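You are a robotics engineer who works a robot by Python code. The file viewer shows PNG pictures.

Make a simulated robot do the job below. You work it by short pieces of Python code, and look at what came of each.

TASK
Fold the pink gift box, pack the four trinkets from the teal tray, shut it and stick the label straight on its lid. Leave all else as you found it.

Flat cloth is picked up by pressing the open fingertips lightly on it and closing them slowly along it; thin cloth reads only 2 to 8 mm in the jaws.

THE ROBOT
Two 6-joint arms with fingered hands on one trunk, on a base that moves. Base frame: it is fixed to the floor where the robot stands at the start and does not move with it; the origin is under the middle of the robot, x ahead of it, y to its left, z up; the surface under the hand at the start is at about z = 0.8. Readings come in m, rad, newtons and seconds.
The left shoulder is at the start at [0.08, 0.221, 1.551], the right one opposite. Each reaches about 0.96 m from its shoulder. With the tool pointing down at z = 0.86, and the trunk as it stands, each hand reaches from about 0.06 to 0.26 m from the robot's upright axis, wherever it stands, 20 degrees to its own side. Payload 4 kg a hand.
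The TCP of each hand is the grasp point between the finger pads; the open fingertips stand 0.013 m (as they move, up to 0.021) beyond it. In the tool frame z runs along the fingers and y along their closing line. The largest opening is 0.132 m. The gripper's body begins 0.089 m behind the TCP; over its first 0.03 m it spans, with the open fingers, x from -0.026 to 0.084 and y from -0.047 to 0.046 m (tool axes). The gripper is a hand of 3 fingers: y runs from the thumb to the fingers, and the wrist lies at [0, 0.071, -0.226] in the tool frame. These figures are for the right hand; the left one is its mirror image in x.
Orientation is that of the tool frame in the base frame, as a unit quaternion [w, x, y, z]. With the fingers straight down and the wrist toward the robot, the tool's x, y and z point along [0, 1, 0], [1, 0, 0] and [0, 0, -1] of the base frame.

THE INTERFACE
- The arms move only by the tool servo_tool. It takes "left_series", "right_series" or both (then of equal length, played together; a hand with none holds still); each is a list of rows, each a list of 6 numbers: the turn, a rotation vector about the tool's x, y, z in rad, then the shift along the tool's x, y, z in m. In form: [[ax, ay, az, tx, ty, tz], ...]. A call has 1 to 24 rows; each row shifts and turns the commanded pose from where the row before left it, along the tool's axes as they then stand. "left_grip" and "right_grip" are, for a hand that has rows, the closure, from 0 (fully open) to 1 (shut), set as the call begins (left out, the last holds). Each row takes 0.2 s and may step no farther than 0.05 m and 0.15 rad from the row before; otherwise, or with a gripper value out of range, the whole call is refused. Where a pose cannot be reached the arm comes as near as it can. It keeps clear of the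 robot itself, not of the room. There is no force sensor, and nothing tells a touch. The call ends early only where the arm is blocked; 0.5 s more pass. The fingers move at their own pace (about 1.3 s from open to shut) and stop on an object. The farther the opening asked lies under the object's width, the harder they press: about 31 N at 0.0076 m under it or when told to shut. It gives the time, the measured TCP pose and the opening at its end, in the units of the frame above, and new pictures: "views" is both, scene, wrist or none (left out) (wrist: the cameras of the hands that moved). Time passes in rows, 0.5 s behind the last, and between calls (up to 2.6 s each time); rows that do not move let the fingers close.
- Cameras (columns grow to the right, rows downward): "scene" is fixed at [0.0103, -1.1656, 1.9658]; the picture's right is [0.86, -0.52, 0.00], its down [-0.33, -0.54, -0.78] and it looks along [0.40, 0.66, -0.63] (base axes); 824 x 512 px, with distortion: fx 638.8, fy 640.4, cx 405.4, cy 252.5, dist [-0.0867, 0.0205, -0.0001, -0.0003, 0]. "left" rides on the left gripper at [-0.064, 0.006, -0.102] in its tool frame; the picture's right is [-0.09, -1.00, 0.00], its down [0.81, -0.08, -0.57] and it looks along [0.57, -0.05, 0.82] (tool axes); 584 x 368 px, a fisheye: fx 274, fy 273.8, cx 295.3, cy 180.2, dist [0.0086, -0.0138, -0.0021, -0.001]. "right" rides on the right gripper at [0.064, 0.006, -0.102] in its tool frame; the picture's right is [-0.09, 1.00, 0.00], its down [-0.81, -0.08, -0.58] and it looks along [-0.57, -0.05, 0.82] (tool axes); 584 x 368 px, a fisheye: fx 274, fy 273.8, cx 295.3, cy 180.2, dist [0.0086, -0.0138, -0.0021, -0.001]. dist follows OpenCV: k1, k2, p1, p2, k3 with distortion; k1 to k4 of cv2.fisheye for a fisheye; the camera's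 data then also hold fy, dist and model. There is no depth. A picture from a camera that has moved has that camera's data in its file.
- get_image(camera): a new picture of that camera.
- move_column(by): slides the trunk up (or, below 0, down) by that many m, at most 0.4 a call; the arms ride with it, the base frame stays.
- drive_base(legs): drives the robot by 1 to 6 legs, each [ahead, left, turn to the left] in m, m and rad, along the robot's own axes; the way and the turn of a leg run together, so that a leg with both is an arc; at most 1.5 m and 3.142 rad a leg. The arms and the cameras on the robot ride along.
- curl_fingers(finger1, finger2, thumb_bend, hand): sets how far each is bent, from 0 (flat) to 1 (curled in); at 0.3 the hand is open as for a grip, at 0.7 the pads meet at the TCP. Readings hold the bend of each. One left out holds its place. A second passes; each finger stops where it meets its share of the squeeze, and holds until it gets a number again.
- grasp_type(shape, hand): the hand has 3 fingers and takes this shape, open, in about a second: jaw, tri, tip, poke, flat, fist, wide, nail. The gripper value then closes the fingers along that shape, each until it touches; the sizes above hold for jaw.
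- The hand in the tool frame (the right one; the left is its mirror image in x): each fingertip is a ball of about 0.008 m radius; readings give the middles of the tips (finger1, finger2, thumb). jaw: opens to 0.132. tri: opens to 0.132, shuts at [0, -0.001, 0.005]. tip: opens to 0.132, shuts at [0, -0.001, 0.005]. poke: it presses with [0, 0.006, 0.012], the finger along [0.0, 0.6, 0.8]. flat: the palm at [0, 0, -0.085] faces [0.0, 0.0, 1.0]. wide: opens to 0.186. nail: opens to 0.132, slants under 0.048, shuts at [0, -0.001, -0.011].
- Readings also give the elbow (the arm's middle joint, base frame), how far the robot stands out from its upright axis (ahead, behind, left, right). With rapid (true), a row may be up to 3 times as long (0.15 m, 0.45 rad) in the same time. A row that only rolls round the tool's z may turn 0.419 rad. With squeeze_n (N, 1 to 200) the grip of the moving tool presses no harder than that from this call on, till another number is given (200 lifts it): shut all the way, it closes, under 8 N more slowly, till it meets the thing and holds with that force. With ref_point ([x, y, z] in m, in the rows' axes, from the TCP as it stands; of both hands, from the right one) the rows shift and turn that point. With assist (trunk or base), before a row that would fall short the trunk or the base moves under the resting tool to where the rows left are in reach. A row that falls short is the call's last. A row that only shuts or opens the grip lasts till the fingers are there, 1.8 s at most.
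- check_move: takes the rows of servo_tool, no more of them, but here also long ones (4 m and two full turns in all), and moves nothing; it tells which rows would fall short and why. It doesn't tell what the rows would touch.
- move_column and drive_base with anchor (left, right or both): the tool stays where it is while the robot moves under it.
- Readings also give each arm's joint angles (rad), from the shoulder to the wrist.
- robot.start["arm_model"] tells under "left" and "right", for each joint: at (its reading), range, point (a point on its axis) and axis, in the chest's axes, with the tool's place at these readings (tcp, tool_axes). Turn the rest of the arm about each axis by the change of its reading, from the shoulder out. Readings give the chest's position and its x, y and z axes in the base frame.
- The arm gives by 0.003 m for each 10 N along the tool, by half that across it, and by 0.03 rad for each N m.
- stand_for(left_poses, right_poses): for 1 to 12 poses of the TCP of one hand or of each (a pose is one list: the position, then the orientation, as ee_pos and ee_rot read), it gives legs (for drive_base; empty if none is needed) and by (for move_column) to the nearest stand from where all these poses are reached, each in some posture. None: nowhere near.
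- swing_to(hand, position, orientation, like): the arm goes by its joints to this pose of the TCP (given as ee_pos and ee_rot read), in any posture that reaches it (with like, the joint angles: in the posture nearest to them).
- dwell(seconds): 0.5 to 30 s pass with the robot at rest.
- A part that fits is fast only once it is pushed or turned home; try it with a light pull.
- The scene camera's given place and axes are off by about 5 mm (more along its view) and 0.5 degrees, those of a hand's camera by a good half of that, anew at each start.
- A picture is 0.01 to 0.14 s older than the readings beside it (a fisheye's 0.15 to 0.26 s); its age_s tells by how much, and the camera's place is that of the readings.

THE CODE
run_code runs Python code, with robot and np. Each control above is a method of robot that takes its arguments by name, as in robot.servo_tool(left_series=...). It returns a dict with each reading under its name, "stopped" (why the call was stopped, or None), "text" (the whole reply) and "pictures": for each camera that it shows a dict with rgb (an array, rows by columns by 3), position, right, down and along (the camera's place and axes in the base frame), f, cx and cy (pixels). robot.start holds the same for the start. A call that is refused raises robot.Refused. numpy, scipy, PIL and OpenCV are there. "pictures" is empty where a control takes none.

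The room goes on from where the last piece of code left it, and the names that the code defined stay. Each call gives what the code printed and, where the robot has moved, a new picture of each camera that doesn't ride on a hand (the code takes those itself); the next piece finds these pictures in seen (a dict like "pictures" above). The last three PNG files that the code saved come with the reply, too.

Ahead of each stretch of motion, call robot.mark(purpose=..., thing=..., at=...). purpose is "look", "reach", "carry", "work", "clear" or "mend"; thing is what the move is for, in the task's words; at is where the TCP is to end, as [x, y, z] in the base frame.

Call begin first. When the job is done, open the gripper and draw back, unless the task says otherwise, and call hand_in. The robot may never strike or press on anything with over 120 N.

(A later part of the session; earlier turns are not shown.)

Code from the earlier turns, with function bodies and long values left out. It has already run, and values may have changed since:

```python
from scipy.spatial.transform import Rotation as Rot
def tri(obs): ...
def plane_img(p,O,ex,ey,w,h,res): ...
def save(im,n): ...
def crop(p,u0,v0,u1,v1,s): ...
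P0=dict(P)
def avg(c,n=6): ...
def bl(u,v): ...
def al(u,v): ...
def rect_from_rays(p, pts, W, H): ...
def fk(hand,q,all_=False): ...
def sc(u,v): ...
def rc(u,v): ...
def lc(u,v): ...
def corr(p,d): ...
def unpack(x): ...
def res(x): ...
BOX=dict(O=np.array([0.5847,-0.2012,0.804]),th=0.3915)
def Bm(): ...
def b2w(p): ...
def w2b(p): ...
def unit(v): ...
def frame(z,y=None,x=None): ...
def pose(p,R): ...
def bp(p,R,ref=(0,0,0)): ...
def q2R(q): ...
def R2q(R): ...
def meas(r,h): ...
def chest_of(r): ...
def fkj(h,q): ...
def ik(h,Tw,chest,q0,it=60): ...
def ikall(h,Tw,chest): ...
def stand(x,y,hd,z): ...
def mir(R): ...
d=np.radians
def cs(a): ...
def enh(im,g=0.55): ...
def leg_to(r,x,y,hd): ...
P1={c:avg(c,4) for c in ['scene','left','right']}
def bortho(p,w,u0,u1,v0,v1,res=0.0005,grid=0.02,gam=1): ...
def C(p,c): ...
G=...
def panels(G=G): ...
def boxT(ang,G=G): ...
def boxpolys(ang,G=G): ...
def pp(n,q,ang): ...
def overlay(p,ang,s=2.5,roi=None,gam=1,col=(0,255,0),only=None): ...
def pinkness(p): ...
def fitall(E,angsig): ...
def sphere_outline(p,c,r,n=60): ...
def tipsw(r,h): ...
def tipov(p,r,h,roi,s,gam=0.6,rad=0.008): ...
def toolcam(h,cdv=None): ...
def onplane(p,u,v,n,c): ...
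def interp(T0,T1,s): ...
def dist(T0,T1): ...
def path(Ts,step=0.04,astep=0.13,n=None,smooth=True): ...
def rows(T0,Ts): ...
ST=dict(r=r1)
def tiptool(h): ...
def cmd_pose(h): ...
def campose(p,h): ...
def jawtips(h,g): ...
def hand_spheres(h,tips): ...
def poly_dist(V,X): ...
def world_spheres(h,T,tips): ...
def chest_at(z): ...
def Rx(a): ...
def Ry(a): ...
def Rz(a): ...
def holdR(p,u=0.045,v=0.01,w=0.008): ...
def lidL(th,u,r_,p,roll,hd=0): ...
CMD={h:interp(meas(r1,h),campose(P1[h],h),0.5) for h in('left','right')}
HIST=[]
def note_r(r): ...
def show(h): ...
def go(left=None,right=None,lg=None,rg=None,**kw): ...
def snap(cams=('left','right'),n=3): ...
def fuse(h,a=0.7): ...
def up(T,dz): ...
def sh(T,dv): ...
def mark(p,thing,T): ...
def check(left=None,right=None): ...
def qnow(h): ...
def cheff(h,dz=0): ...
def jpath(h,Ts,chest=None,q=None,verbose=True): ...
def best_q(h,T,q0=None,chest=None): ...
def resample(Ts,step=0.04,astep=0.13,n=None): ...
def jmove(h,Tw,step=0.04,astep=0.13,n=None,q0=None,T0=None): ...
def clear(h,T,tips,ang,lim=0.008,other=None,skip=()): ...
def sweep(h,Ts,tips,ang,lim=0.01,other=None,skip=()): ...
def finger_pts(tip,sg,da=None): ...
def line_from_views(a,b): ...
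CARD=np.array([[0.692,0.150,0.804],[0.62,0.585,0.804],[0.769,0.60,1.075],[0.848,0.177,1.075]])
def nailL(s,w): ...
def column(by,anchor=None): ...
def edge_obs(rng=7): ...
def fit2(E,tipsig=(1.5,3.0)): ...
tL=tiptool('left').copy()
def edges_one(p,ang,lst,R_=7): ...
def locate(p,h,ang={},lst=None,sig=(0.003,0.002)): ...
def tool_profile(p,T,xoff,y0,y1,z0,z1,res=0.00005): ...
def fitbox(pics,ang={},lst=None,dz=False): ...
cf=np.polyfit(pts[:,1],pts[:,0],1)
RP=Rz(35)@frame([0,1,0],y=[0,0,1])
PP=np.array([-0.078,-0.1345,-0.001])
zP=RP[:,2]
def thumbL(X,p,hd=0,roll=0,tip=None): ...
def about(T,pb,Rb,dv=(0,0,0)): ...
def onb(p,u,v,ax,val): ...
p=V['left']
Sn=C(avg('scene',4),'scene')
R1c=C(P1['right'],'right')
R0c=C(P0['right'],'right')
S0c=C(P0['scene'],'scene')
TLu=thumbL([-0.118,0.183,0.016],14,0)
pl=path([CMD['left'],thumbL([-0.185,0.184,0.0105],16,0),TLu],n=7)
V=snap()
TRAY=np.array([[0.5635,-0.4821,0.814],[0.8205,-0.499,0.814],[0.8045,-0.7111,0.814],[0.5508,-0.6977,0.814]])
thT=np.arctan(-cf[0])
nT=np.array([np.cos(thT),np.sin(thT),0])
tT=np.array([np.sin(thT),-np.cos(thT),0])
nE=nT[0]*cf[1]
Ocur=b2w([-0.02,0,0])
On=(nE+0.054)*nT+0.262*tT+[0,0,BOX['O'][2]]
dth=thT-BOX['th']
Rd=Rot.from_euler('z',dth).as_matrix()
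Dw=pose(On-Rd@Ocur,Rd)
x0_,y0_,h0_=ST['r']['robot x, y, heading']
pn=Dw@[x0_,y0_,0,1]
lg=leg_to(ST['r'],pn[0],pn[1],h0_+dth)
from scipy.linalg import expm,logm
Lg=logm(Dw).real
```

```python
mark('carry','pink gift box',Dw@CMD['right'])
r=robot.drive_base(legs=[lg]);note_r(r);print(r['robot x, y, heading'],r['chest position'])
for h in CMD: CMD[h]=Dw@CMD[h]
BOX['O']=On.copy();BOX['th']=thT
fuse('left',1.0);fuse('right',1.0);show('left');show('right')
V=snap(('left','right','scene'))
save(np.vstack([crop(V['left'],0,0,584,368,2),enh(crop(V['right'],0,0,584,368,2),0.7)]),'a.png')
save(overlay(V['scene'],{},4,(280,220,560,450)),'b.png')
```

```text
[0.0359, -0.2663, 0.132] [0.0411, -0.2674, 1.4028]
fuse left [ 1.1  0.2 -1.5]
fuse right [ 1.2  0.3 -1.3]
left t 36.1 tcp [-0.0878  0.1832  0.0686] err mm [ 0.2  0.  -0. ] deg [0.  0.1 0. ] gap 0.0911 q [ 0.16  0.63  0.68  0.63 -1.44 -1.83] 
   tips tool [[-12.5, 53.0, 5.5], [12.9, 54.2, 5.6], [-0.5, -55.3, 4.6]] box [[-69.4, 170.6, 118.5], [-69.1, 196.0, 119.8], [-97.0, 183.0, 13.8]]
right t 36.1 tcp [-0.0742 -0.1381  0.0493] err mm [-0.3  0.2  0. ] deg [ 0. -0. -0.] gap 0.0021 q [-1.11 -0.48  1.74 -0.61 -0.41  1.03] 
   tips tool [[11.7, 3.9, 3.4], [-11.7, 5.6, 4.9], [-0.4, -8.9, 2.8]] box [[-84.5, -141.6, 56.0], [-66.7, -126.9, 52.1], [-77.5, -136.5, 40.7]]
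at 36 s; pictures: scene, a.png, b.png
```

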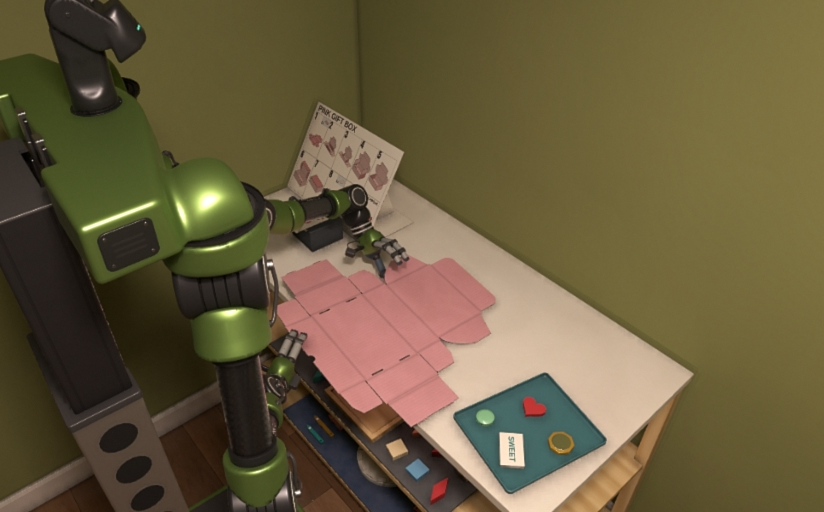

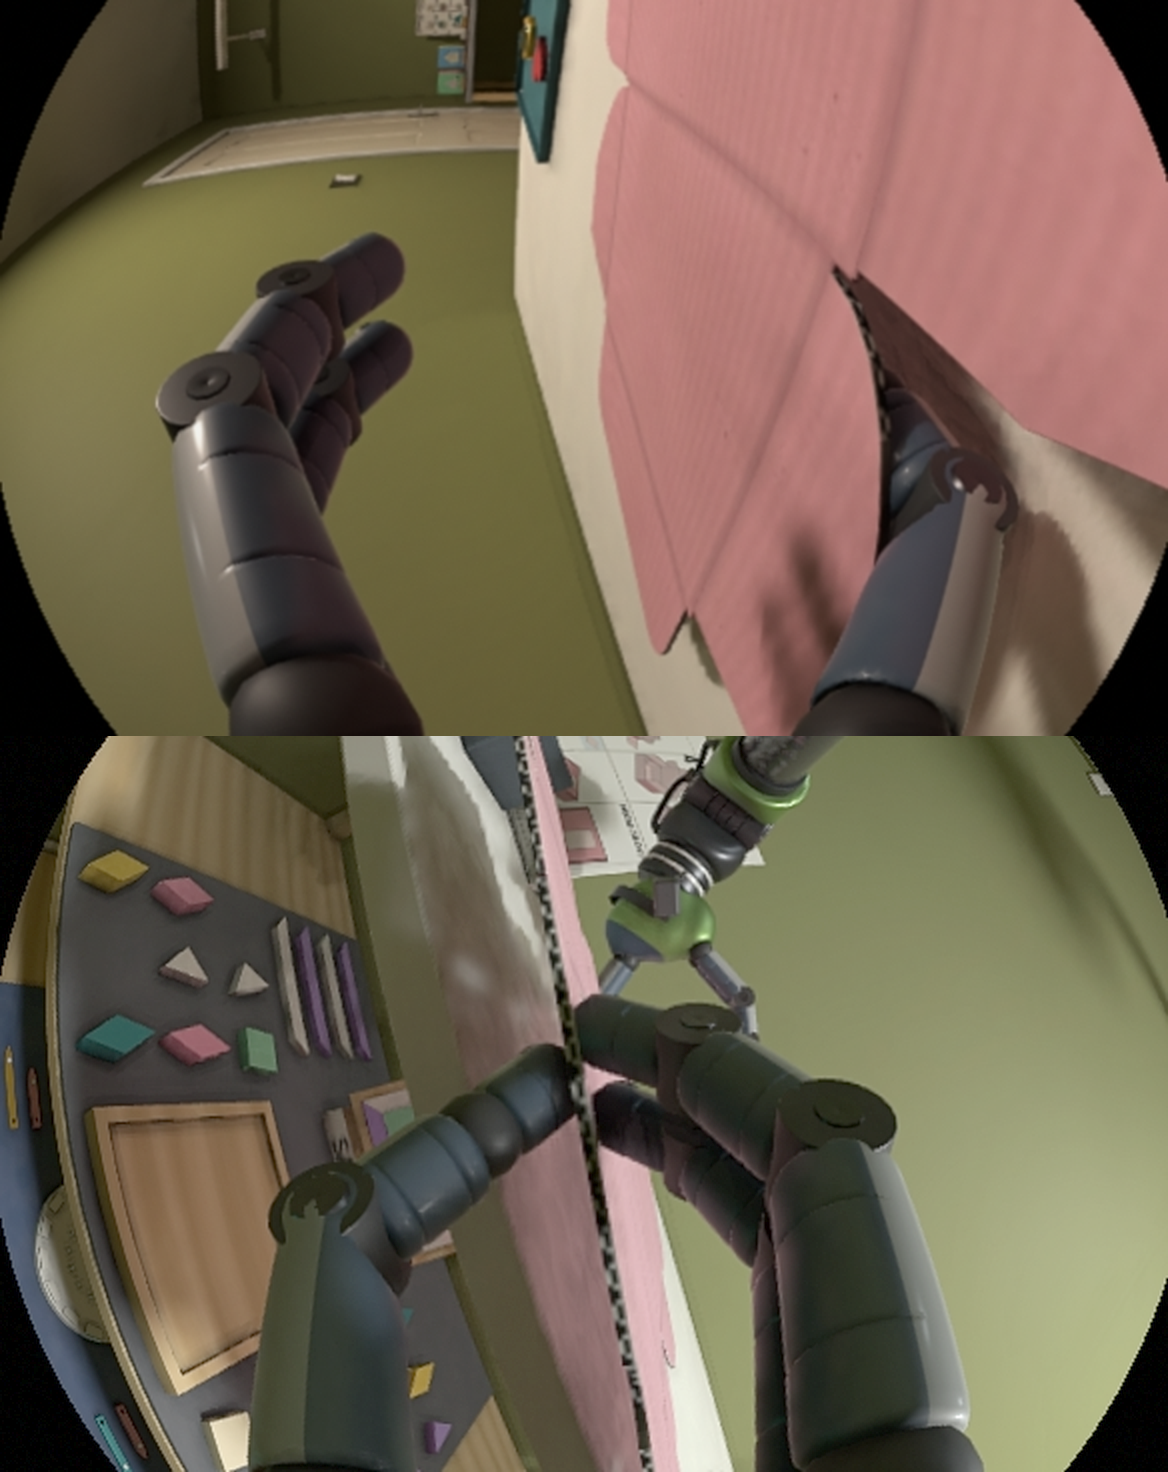

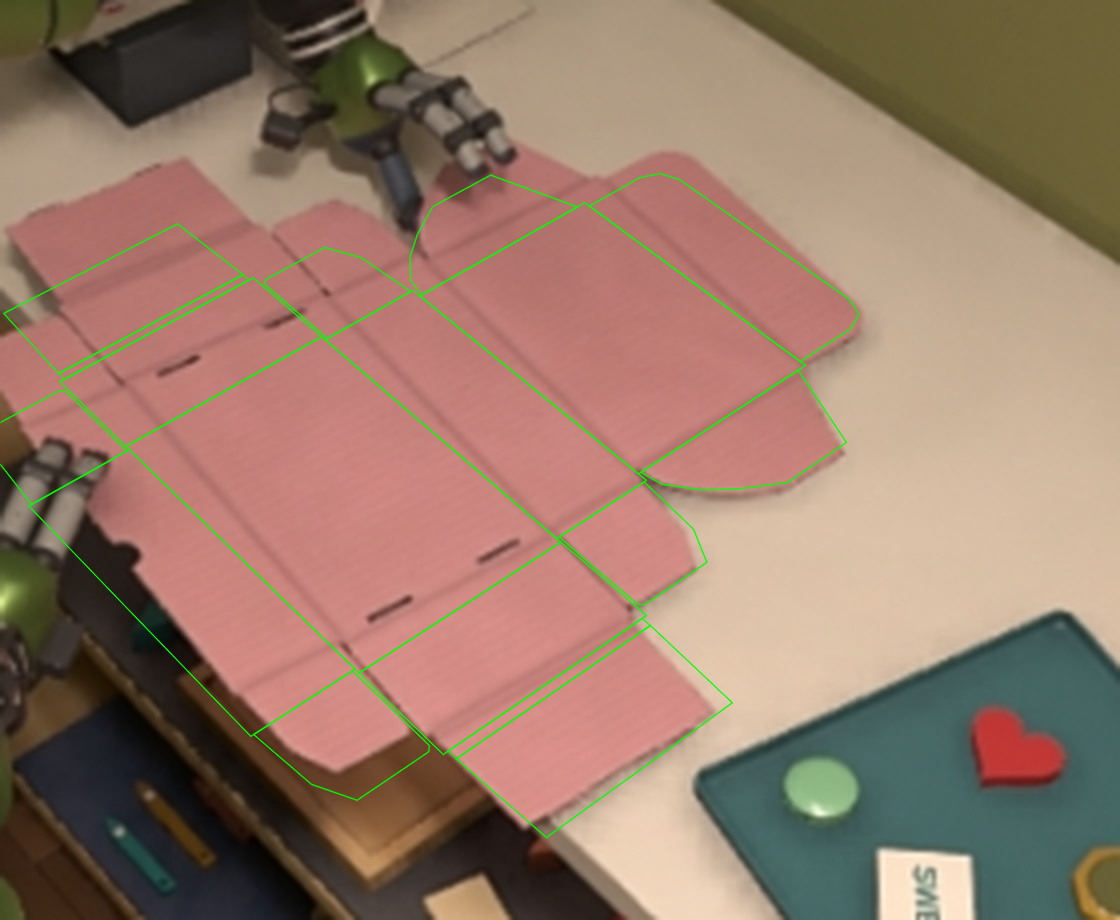

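```python
TP=bp(PP+[0.0005,0.0005,0.0],RP,[0,0,0.005])
pr=path([CMD['right'],TP],n=5)
TLa=thumbL([-0.098,0.181,0.024],11,0,4)
pl=path([CMD['left'],TLa],n=5)
mark('carry','pink gift box',TP)
go(pl,pr)
mark('clear','pink gift box',TP)
go(right=[TP],rg=0.62,squeeze_n=200)
V=snap(('left','right','scene'))
LB=[('F',2)]+[(n+s,i) for s in 'LR' for n,i in [('eF',2),('eF',3),('eF',4),('i',0),('i',1),('i',2)]]
qs=fitbox([V['scene']],lst=LB)
save(overlay(V['scene'],{'B':17},4,(270,220,550,450)),'b.png')
save(np.vstack([overlay(V['left'],{'B':17},2),enh(crop(V['right'],0,0,584,368,2),0.7)]),'a.png')
```

```text
left t 37.7 tcp [-0.0929  0.1768  0.0799] err mm [-0.9 -0.4  1.5] deg [-0.4 -0.1 -0. ] gap 0.0912 q [ 0.18  0.58  0.77  0.69 -1.45 -1.87] 
   tips tool [[-12.5, 53.0, 5.5], [12.9, 54.2, 5.6], [-0.5, -55.3, 4.6]] box [[-77.5, 161.0, 130.0], [-77.2, 186.3, 132.7], [-98.8, 179.7, 24.8]]
right t 37.7 tcp [-0.0743 -0.1384 -0.0001] err mm [ 0.3 -0.3  1.1] deg [0.  0.1 0.3] gap 0.0027 q [-1.19 -0.4   1.58 -0.87 -0.55  1.16] 
   tips tool [[12.0, 5.3, 4.4], [-12.2, 4.8, 3.5], [0.7, -9.7, 3.0]] box [[-86.6, -141.7, 5.2], [-66.3, -128.5, 4.7], [-76.6, -136.3, -9.8]]
right t 39.0 tcp [-0.0741 -0.1385 -0.0002] err mm [ 0.5 -0.4  1. ] deg [-0.1  0.   0.2] gap 0.0483 q [-1.19 -0.4   1.58 -0.87 -0.56  1.16] 
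   tips tool [[12.1, 31.8, 4.4], [-11.8, 32.7, 6.6], [0.3, -33.5, 3.8]] box [[-86.5, -141.9, 31.6], [-68.2, -126.3, 32.4], [-76.6, -135.6, -33.7]]
box {'O': array([ 0.5043, -0.1877,  0.8059]), 'th': np.float64(0.11977144238180133)} 6.862398154671532 [25]
at 39 s; pictures: scene, b.png, a.png
```

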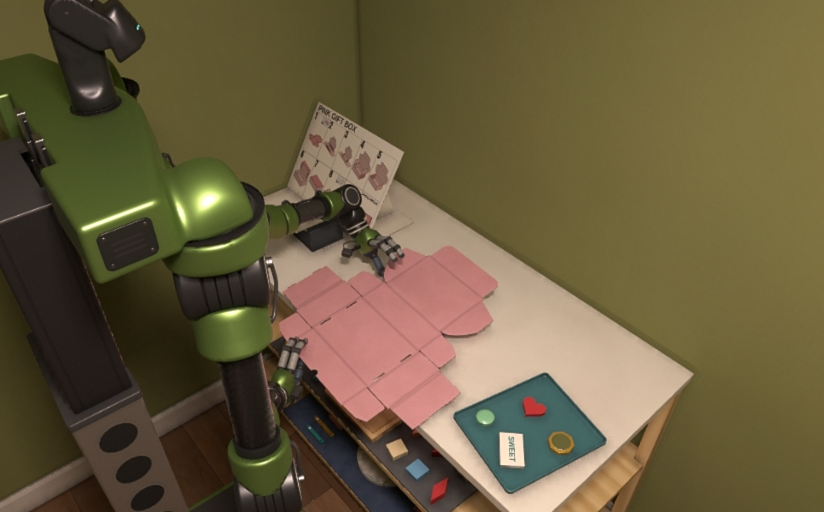

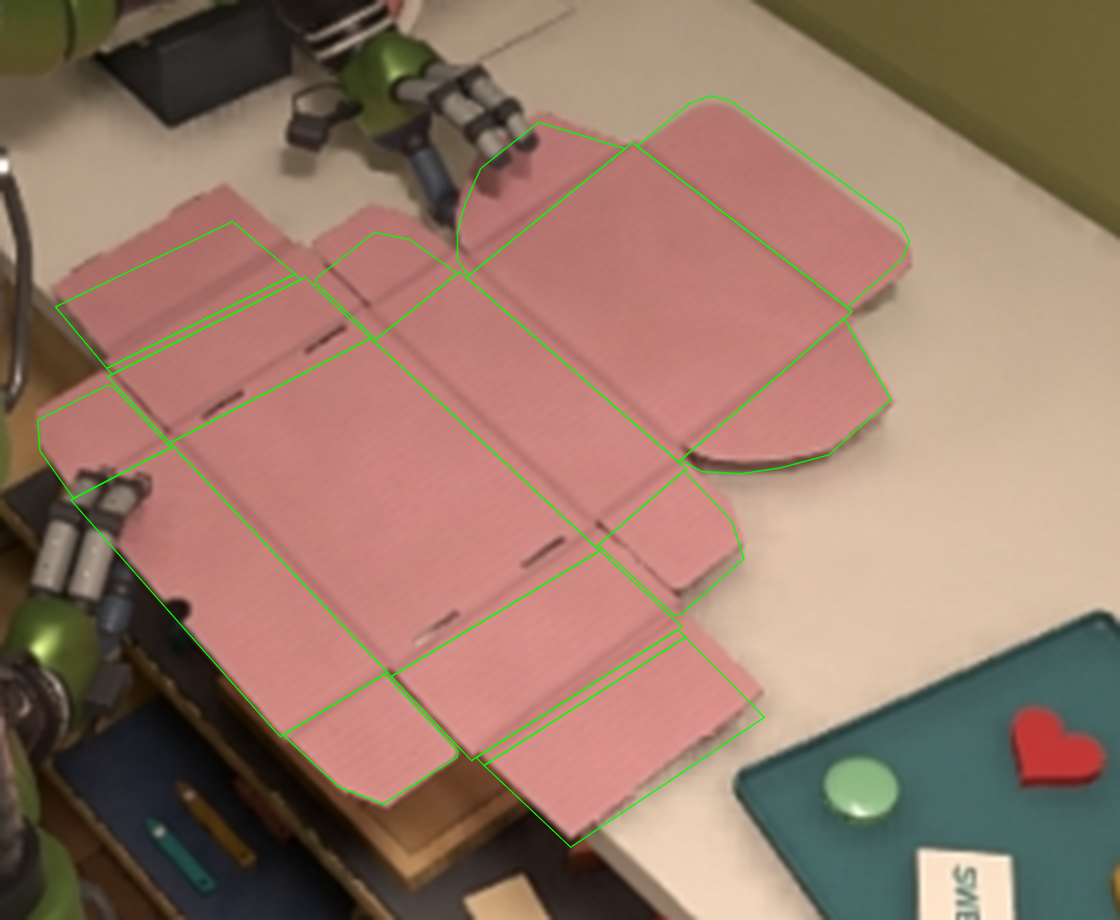

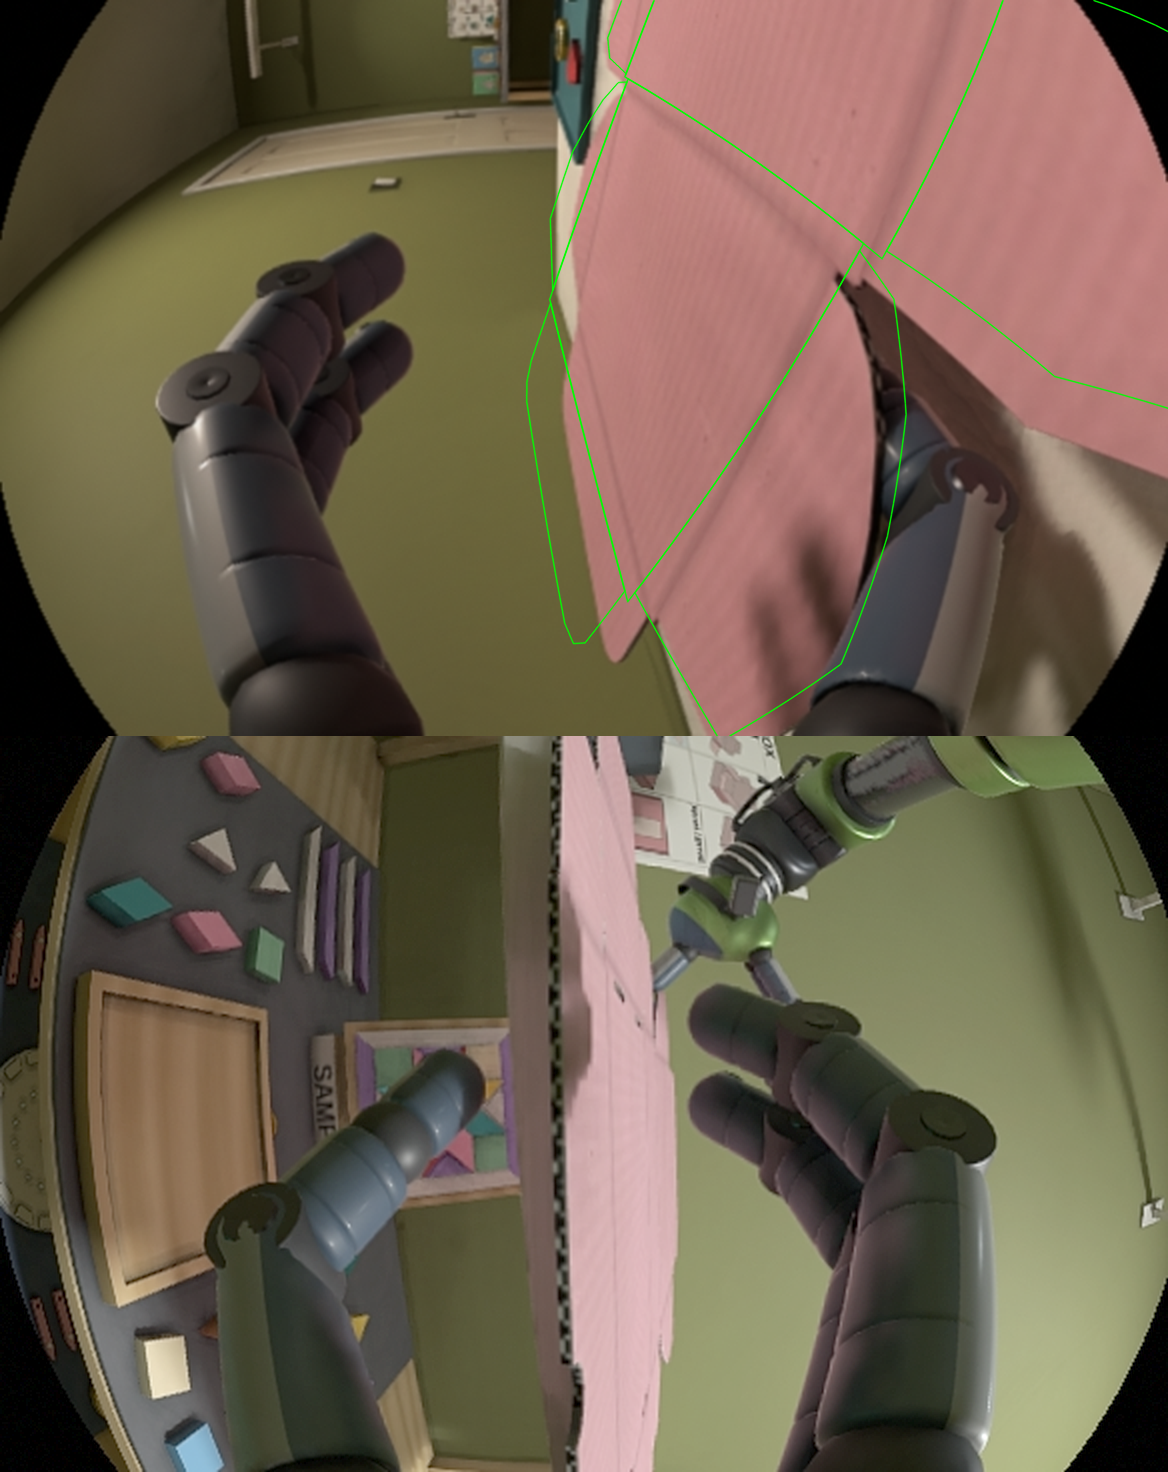

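```python
BOX['O'][:2]=On[:2]+[-0.001,-0.001];BOX['th']=thT-d(1.8)
TP0=bp(PP-0.042*zP+[0,0,0.004],RP,[0,0,0.005])
Wa=sh(holdR(28,w=0.06),[-0.01,-0.04,0])
Wb=interp(Wa,TP0,0.75);Wb[:3,3]=b2w([-0.04,-0.178,0.052])
TRh=holdR(30,w=0.008-0.006)
pr=path([CMD['right'],TP0],n=2)+jmove('right',[Wb,Wa,holdR(30,w=0.03)],0.035,0.125,q0=best_q('right',TP0))
n=len(pr);pr=[up(T,0.012*np.sin(np.pi*np.clip((i-3)/(n-4),0,1))) for i,T in enumerate(pr)]
pr+=path([pr[-1],TRh],n=3)
jpath('right',pr);print(sweep('right',pr[2:-3],jawtips('right',0.45),{},0.02))
mark('reach','pink gift box',TRh)
go(right=pr,rg=0.45)
V=snap(('left','right','scene'))
qs=fitbox([V['scene'],V['right']],lst=LB+[('oL',2),('oR',2),('oL',0),('oR',0)])
save(overlay(qs[0],{'B':19},4,(270,200,550,450)),'b.png')
save(np.vstack([overlay(V['left'],{'B':19},2),overlay(qs[1],{'B':19},2)]),'a.png')
```

```text
right n 21 bad [] margin 0.39 maxstep 0.32 end [-0.59 -0.33  1.72  0.37 -0.32  1.41] elbow [ 0.29 -0.46  0.23]
{}
right t 43.9 tcp [0.0434 0.0099 0.0151] err mm [-1.2  0.8  5.6] deg [ 0.8  0.9 -0.1] gap 0.0715 q [-0.6  -0.33  1.73  0.37 -0.3   1.43] 
   tips tool [[11.8, 44.0, 4.7], [-12.1, 43.9, 5.3], [-0.4, -44.9, 4.3]] box [[86.3, 19.6, 27.7], [88.4, 8.4, 6.6], [-1.0, 13.6, 7.9]]
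box {'O': array([ 0.5058, -0.1851,  0.8059]), 'th': np.float64(0.12277795571662452)} 7.034658679806704 [126, 39]
at 44 s; pictures: scene, b.png, a.png
```

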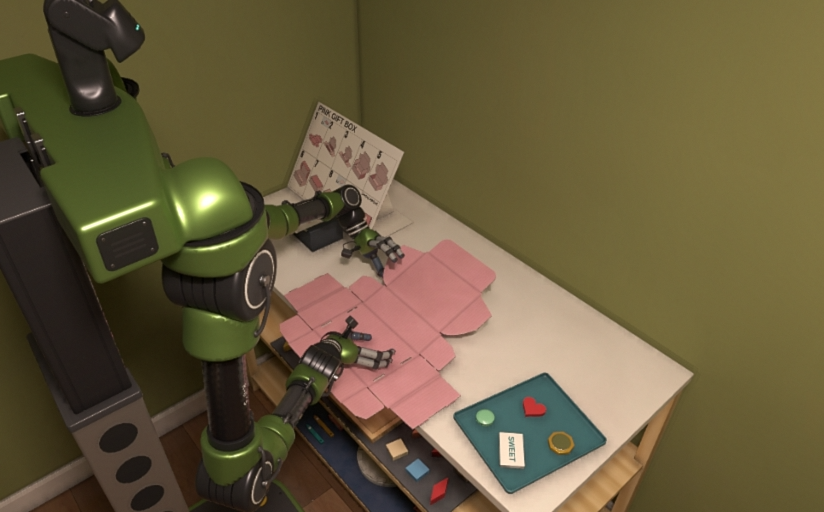

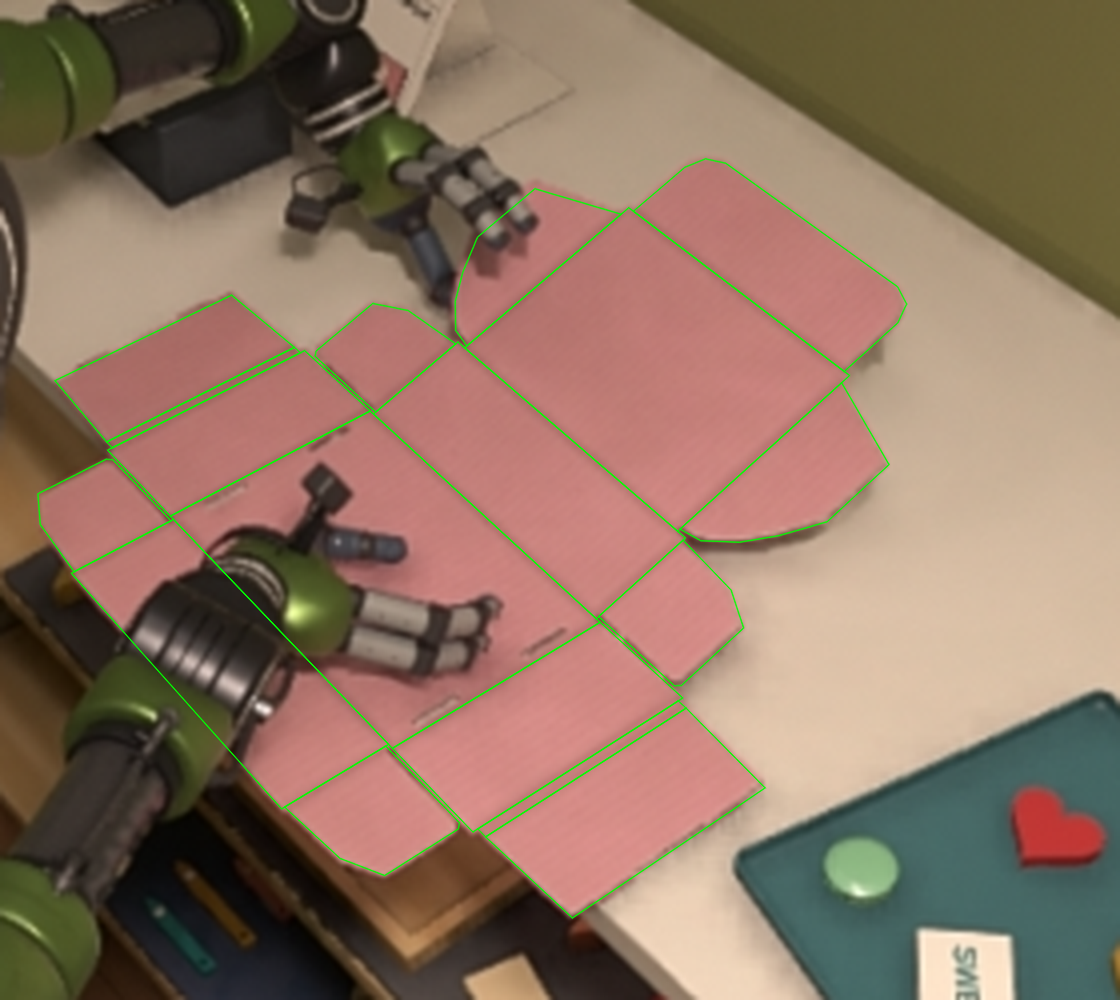

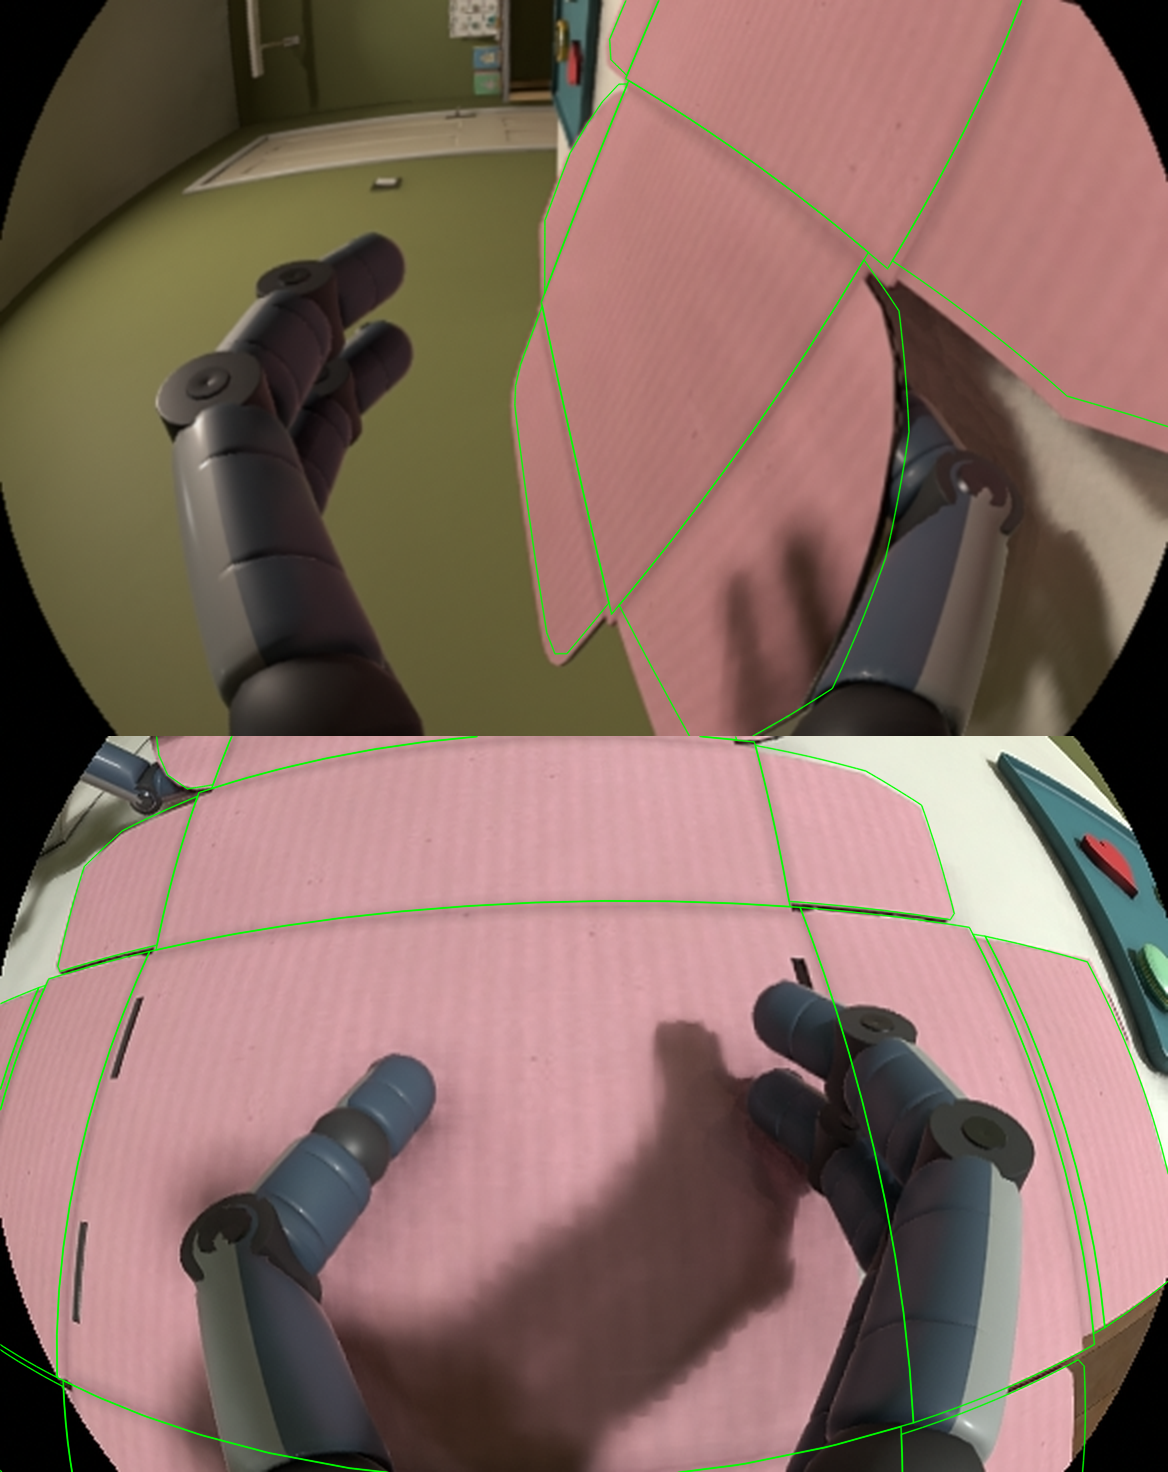

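```python
def backL(th,r_=0.099,u=-0.098):
    X=np.array([u,G['b'],-0.001])+Rx(th)@np.array([0,r_,-0.0095])
    return thumbL(X,np.interp(th,[19,50,80],[11,3,0]),np.interp(th,[19,80,120],[0,0,-4]),np.interp(th,[19,60,90,125],[4,28,48,64]))
ths=list(np.linspace(24,110,13))
pl=[backL(t) for t in ths];jpath('left',pl)
print(sweep('left',pl,tL,[{'B':t} for t in ths],0.012,('right',CMD['right'],tiptool('right'))))
print(sweep('right',[CMD['right']],tiptool('right'),{'B':125},0.03,skip=('base','table')))
print(max(dist(a,b_)[1] for a,b_ in zip([CMD['left']]+pl,pl)))
mark('work','pink gift box',pl[-1])
go(pl)
V=snap(('left','right','scene'))
save(overlay(V['scene'],{'B':110},4,(270,200,550,450)),'b.png')
save(np.vstack([overlay(V['left'],{'B':110},2),overlay(V['right'],{'B':110},2)]),'a.png')
```

```text
left n 13 bad [] margin 0.37 maxstep 0.11 end [ 0.35 -0.02  1.57  1.18 -1.34 -2.63] elbow [-0.21 -0.37  0.22]
{'lid:th_2': (1, 0), 'lid:th_tip': (1, 10), 'wL:th_0': (2, 0), 'wL:th_1': (-4, 0), 'wL:th_2': (0, 0), 'wL:th_tip': (5, 5)}
{'F:knob': (11, 0), 'B:f1_2': (30, 0), 'B:f1_tip': (28, 0), 'lid:cam': (19, 0), 'oR:f1_2': (29, 0), 'oR:f1_tip': (29, 0), 'oR:f2_1': (17, 0), 'oR:f2_2': (16, 0), 'oR:f2_tip': (19, 0)}
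0.08432031161962254
left t 47.2 tcp [-0.1042  0.0058  0.1261] err mm [-1.7 -0.8  1. ] deg [ 0.1 -0.1 -0.1] gap 0.091 q [ 0.35 -0.02  1.56  1.18 -1.35 -2.65] 
   tips tool [[-12.5, 53.0, 5.5], [12.9, 54.2, 5.6], [0.0, -54.8, 4.5]] box [[-99.5, -45.7, 144.0], [-98.0, -33.0, 166.0], [-99.6, 51.8, 96.2]]
at 47 s; pictures: scene, b.png, a.png
```

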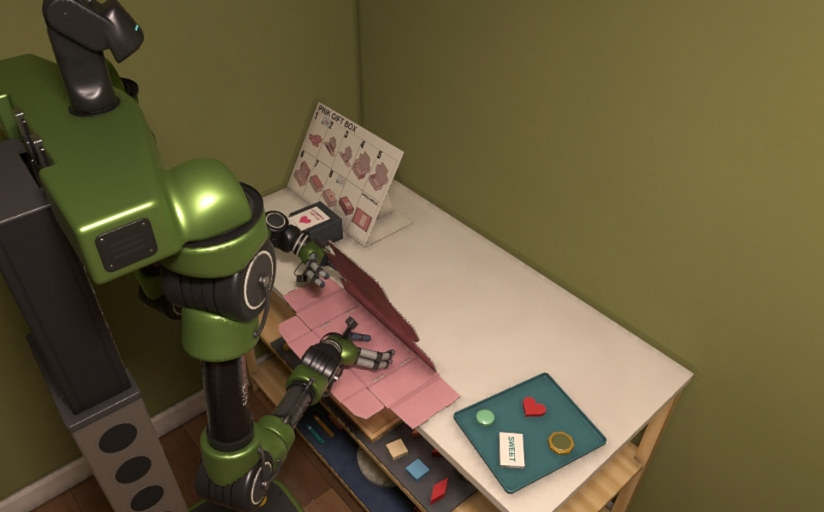

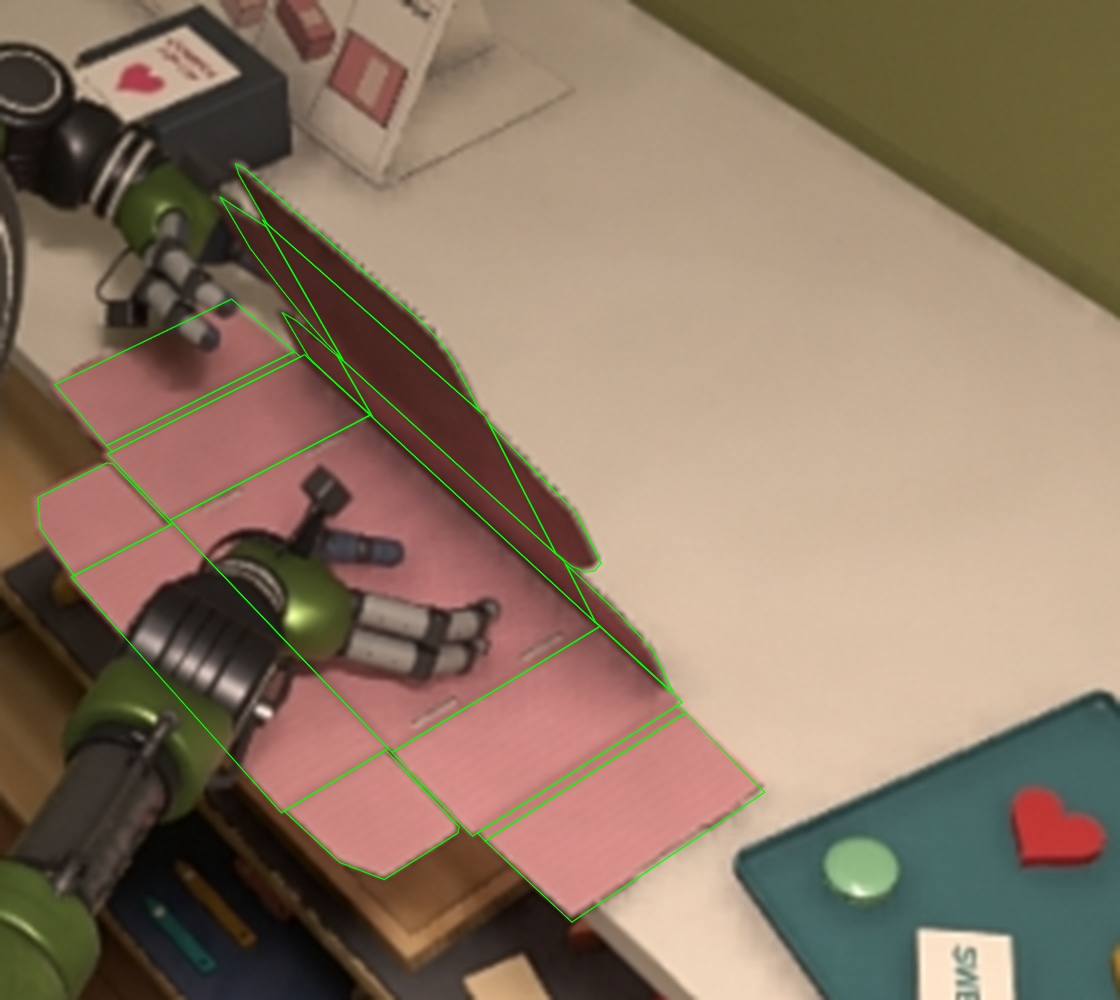

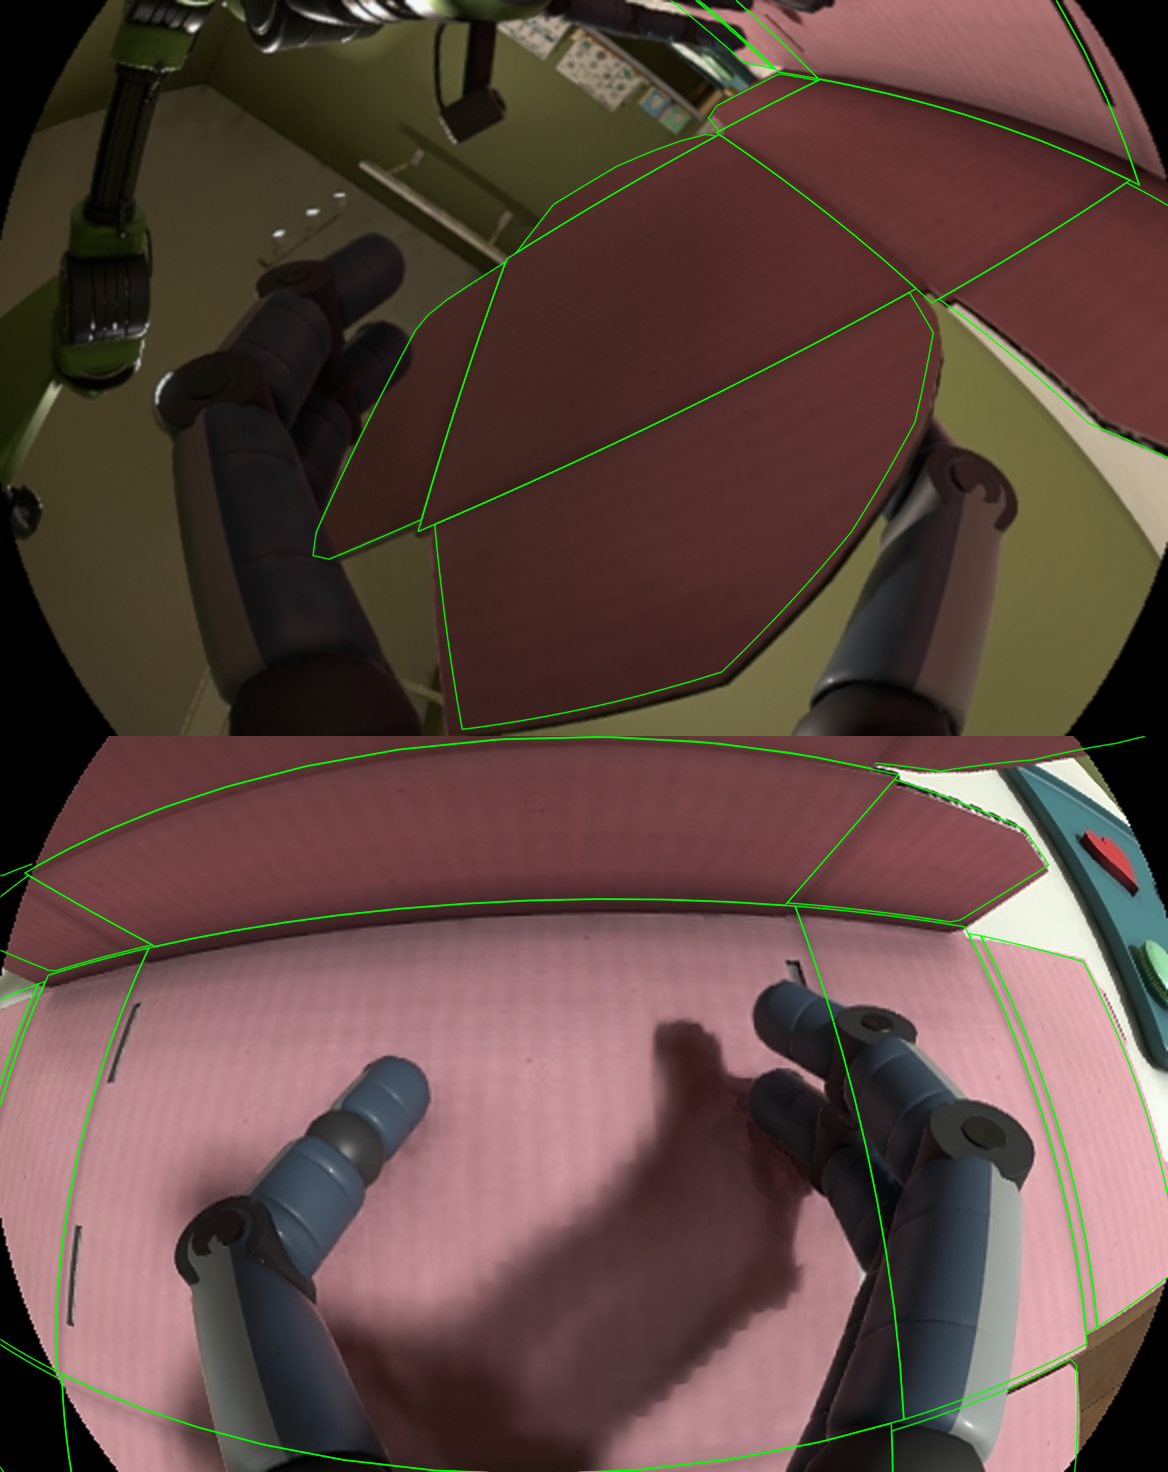

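```python
pl=[backL(t) for t in (104,97,90,83,77)]
mark('work','pink gift box',pl[-1])
go(pl)
V=snap(('left','right','scene'))
def multi(p,angs,s,roi,only,gam=1):
    im=None
    for a,col in zip(angs,[(0,255,0),(255,255,0),(0,255,255),(255,255,255)]):
        o=overlay(p,a,s,roi,gam,col,only);base=enh(crop(p,*roi,s),gam) if gam!=1 else crop(p,*roi,s)
        im=o if im is None else np.where((o!=base).any(2,keepdims=True),o,im)
    return im
save(multi(V['scene'],[{'B':90},{'B':80}],5,(300,200,500,400),['B','lid','tuck','wR','wL','eBR']),'b.png')
save(np.vstack([overlay(V['left'],{'B':90},2),overlay(V['right'],{'B':90},2)]),'a.png')
```

```text
left t 48.9 tcp [-0.1019  0.0729  0.1374] err mm [ 0.4 -1.3  1.8] deg [-0.1 -0.3 -0.2] gap 0.0932 q [ 0.29  0.17  1.39  1.04 -1.4  -2.3 ] 
   tips tool [[-12.5, 53.0, 5.5], [12.9, 54.2, 5.6], [0.0, -55.3, 5.1]] box [[-96.4, 29.7, 170.5], [-96.3, 48.7, 187.5], [-96.7, 107.9, 94.5]]
at 49 s; pictures: scene, b.png, a.png
```

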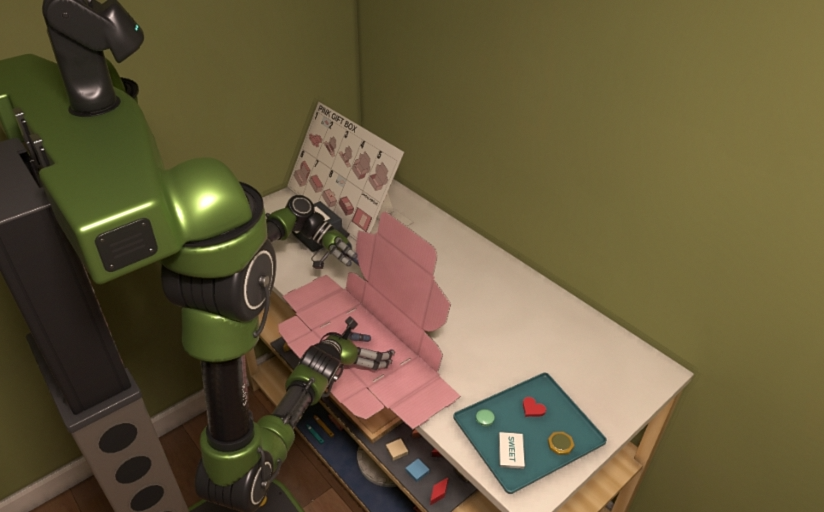

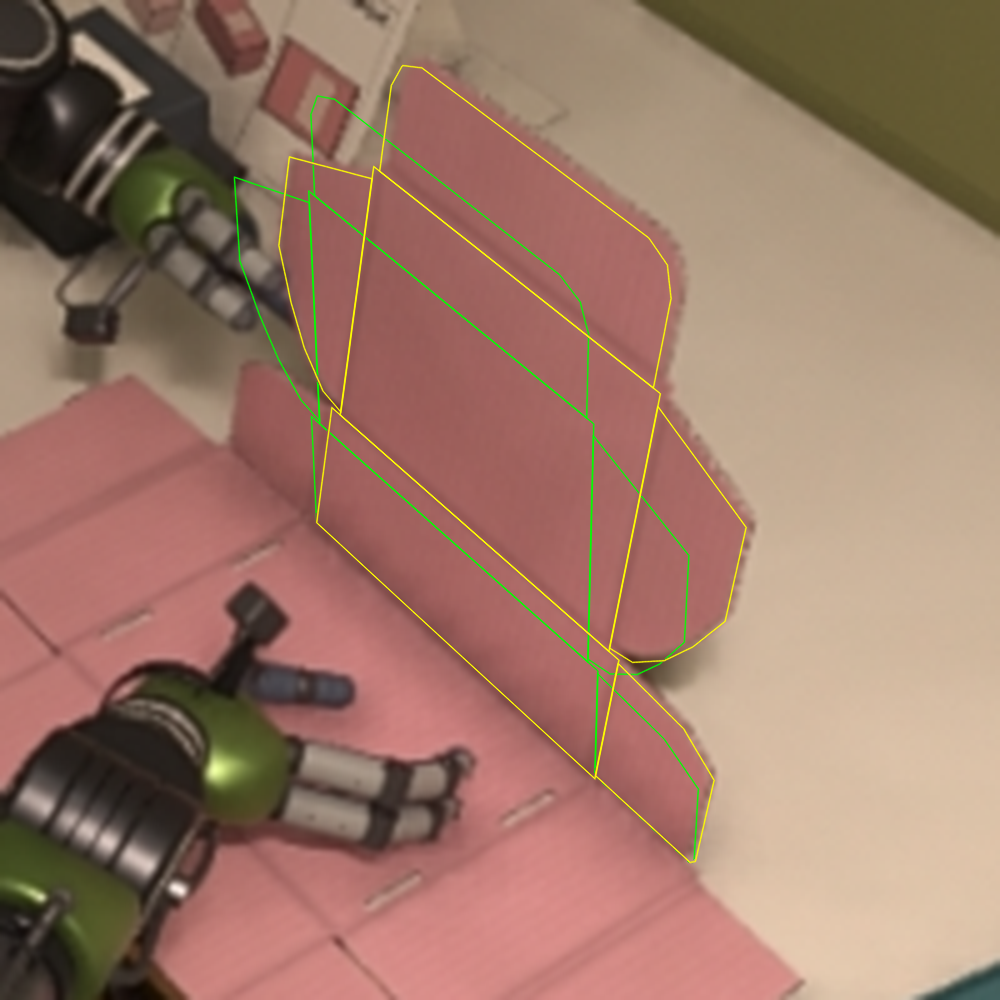

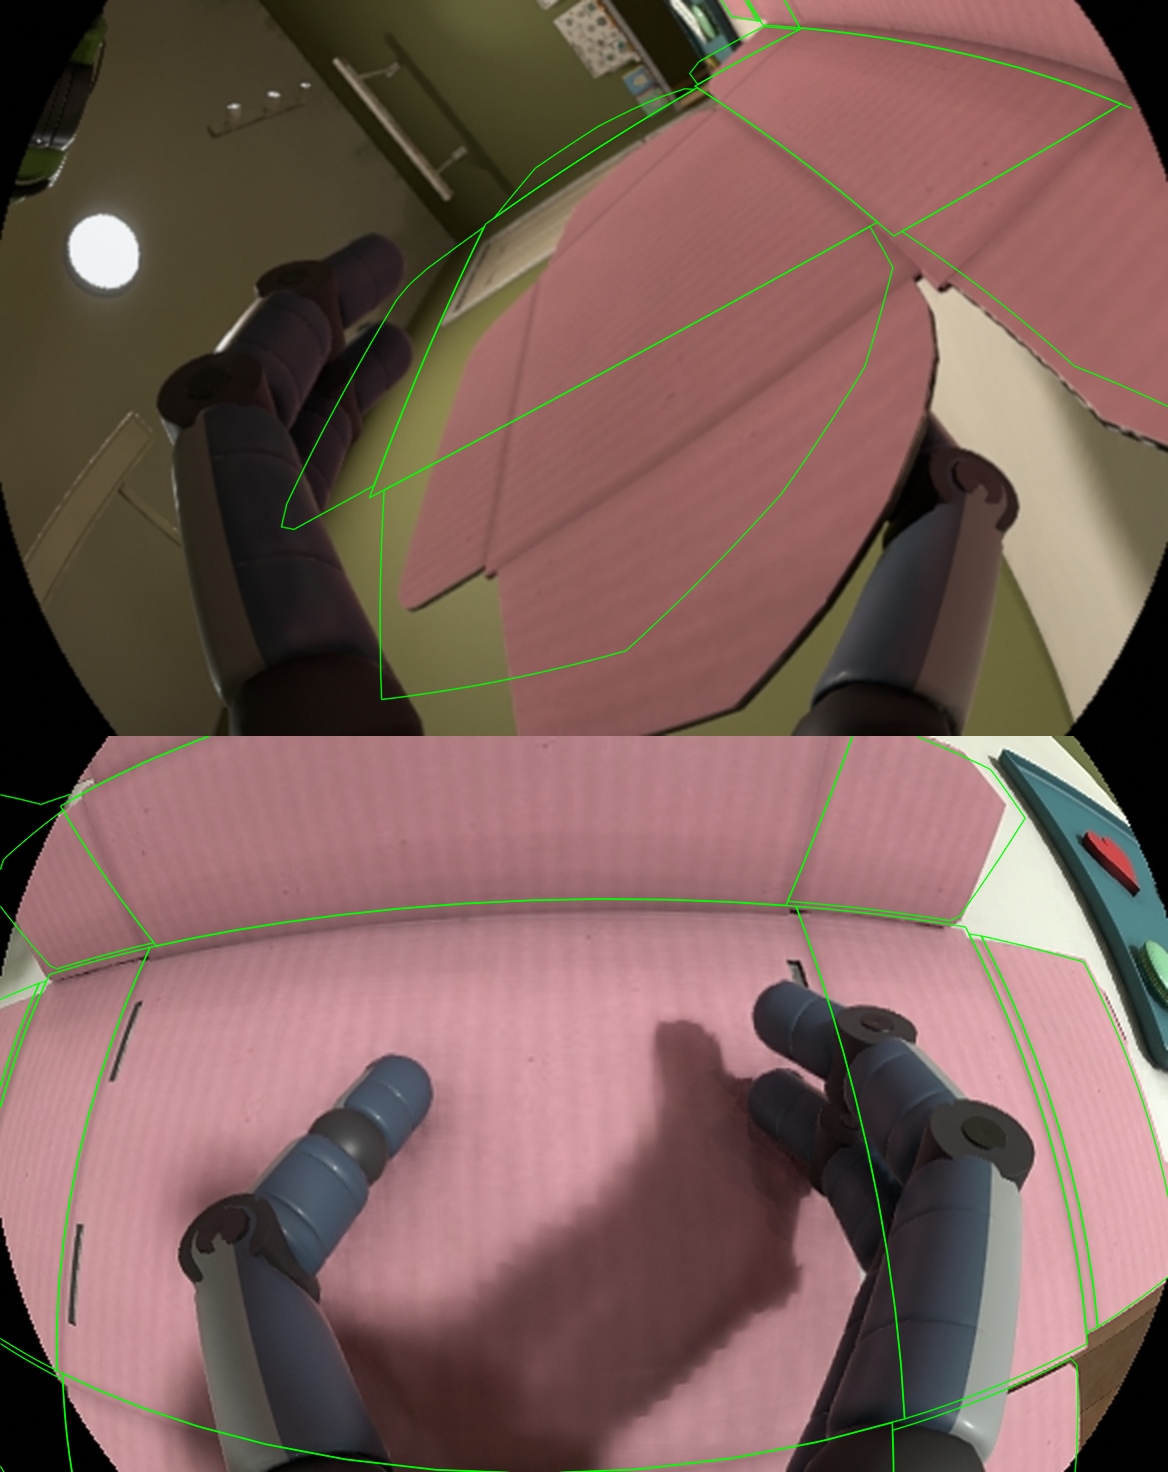

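```python
pl=[backL(t) for t in (70,63,56)]
mark('work','pink gift box',pl[-1])
go(pl)
V=snap(('left','right','scene'))
save(multi(V['scene'],[{'B':78},{'B':68},{'B':58}],5,(320,190,520,390),['B','lid','tuck','wR','wL','eBR']),'b.png')
save(np.vstack([overlay(V['left'],{'B':70},2),overlay(V['right'],{'B':70},2)]),'a.png')
```

```text
left t 50.9 tcp [-0.1012  0.1167  0.1259] err mm [-1.  -0.2  0.7] deg [ 0.  -0.1 -0.1] gap 0.0928 q [ 0.25  0.32  1.2   0.92 -1.45 -2.11] 
   tips tool [[-12.5, 53.0, 5.5], [12.9, 54.2, 5.6], [-0.2, -56.1, 4.1]] box [[-93.7, 82.6, 168.0], [-93.5, 104.9, 180.1], [-99.3, 140.9, 75.1]]
at 51 s; pictures: scene, b.png, a.png
```

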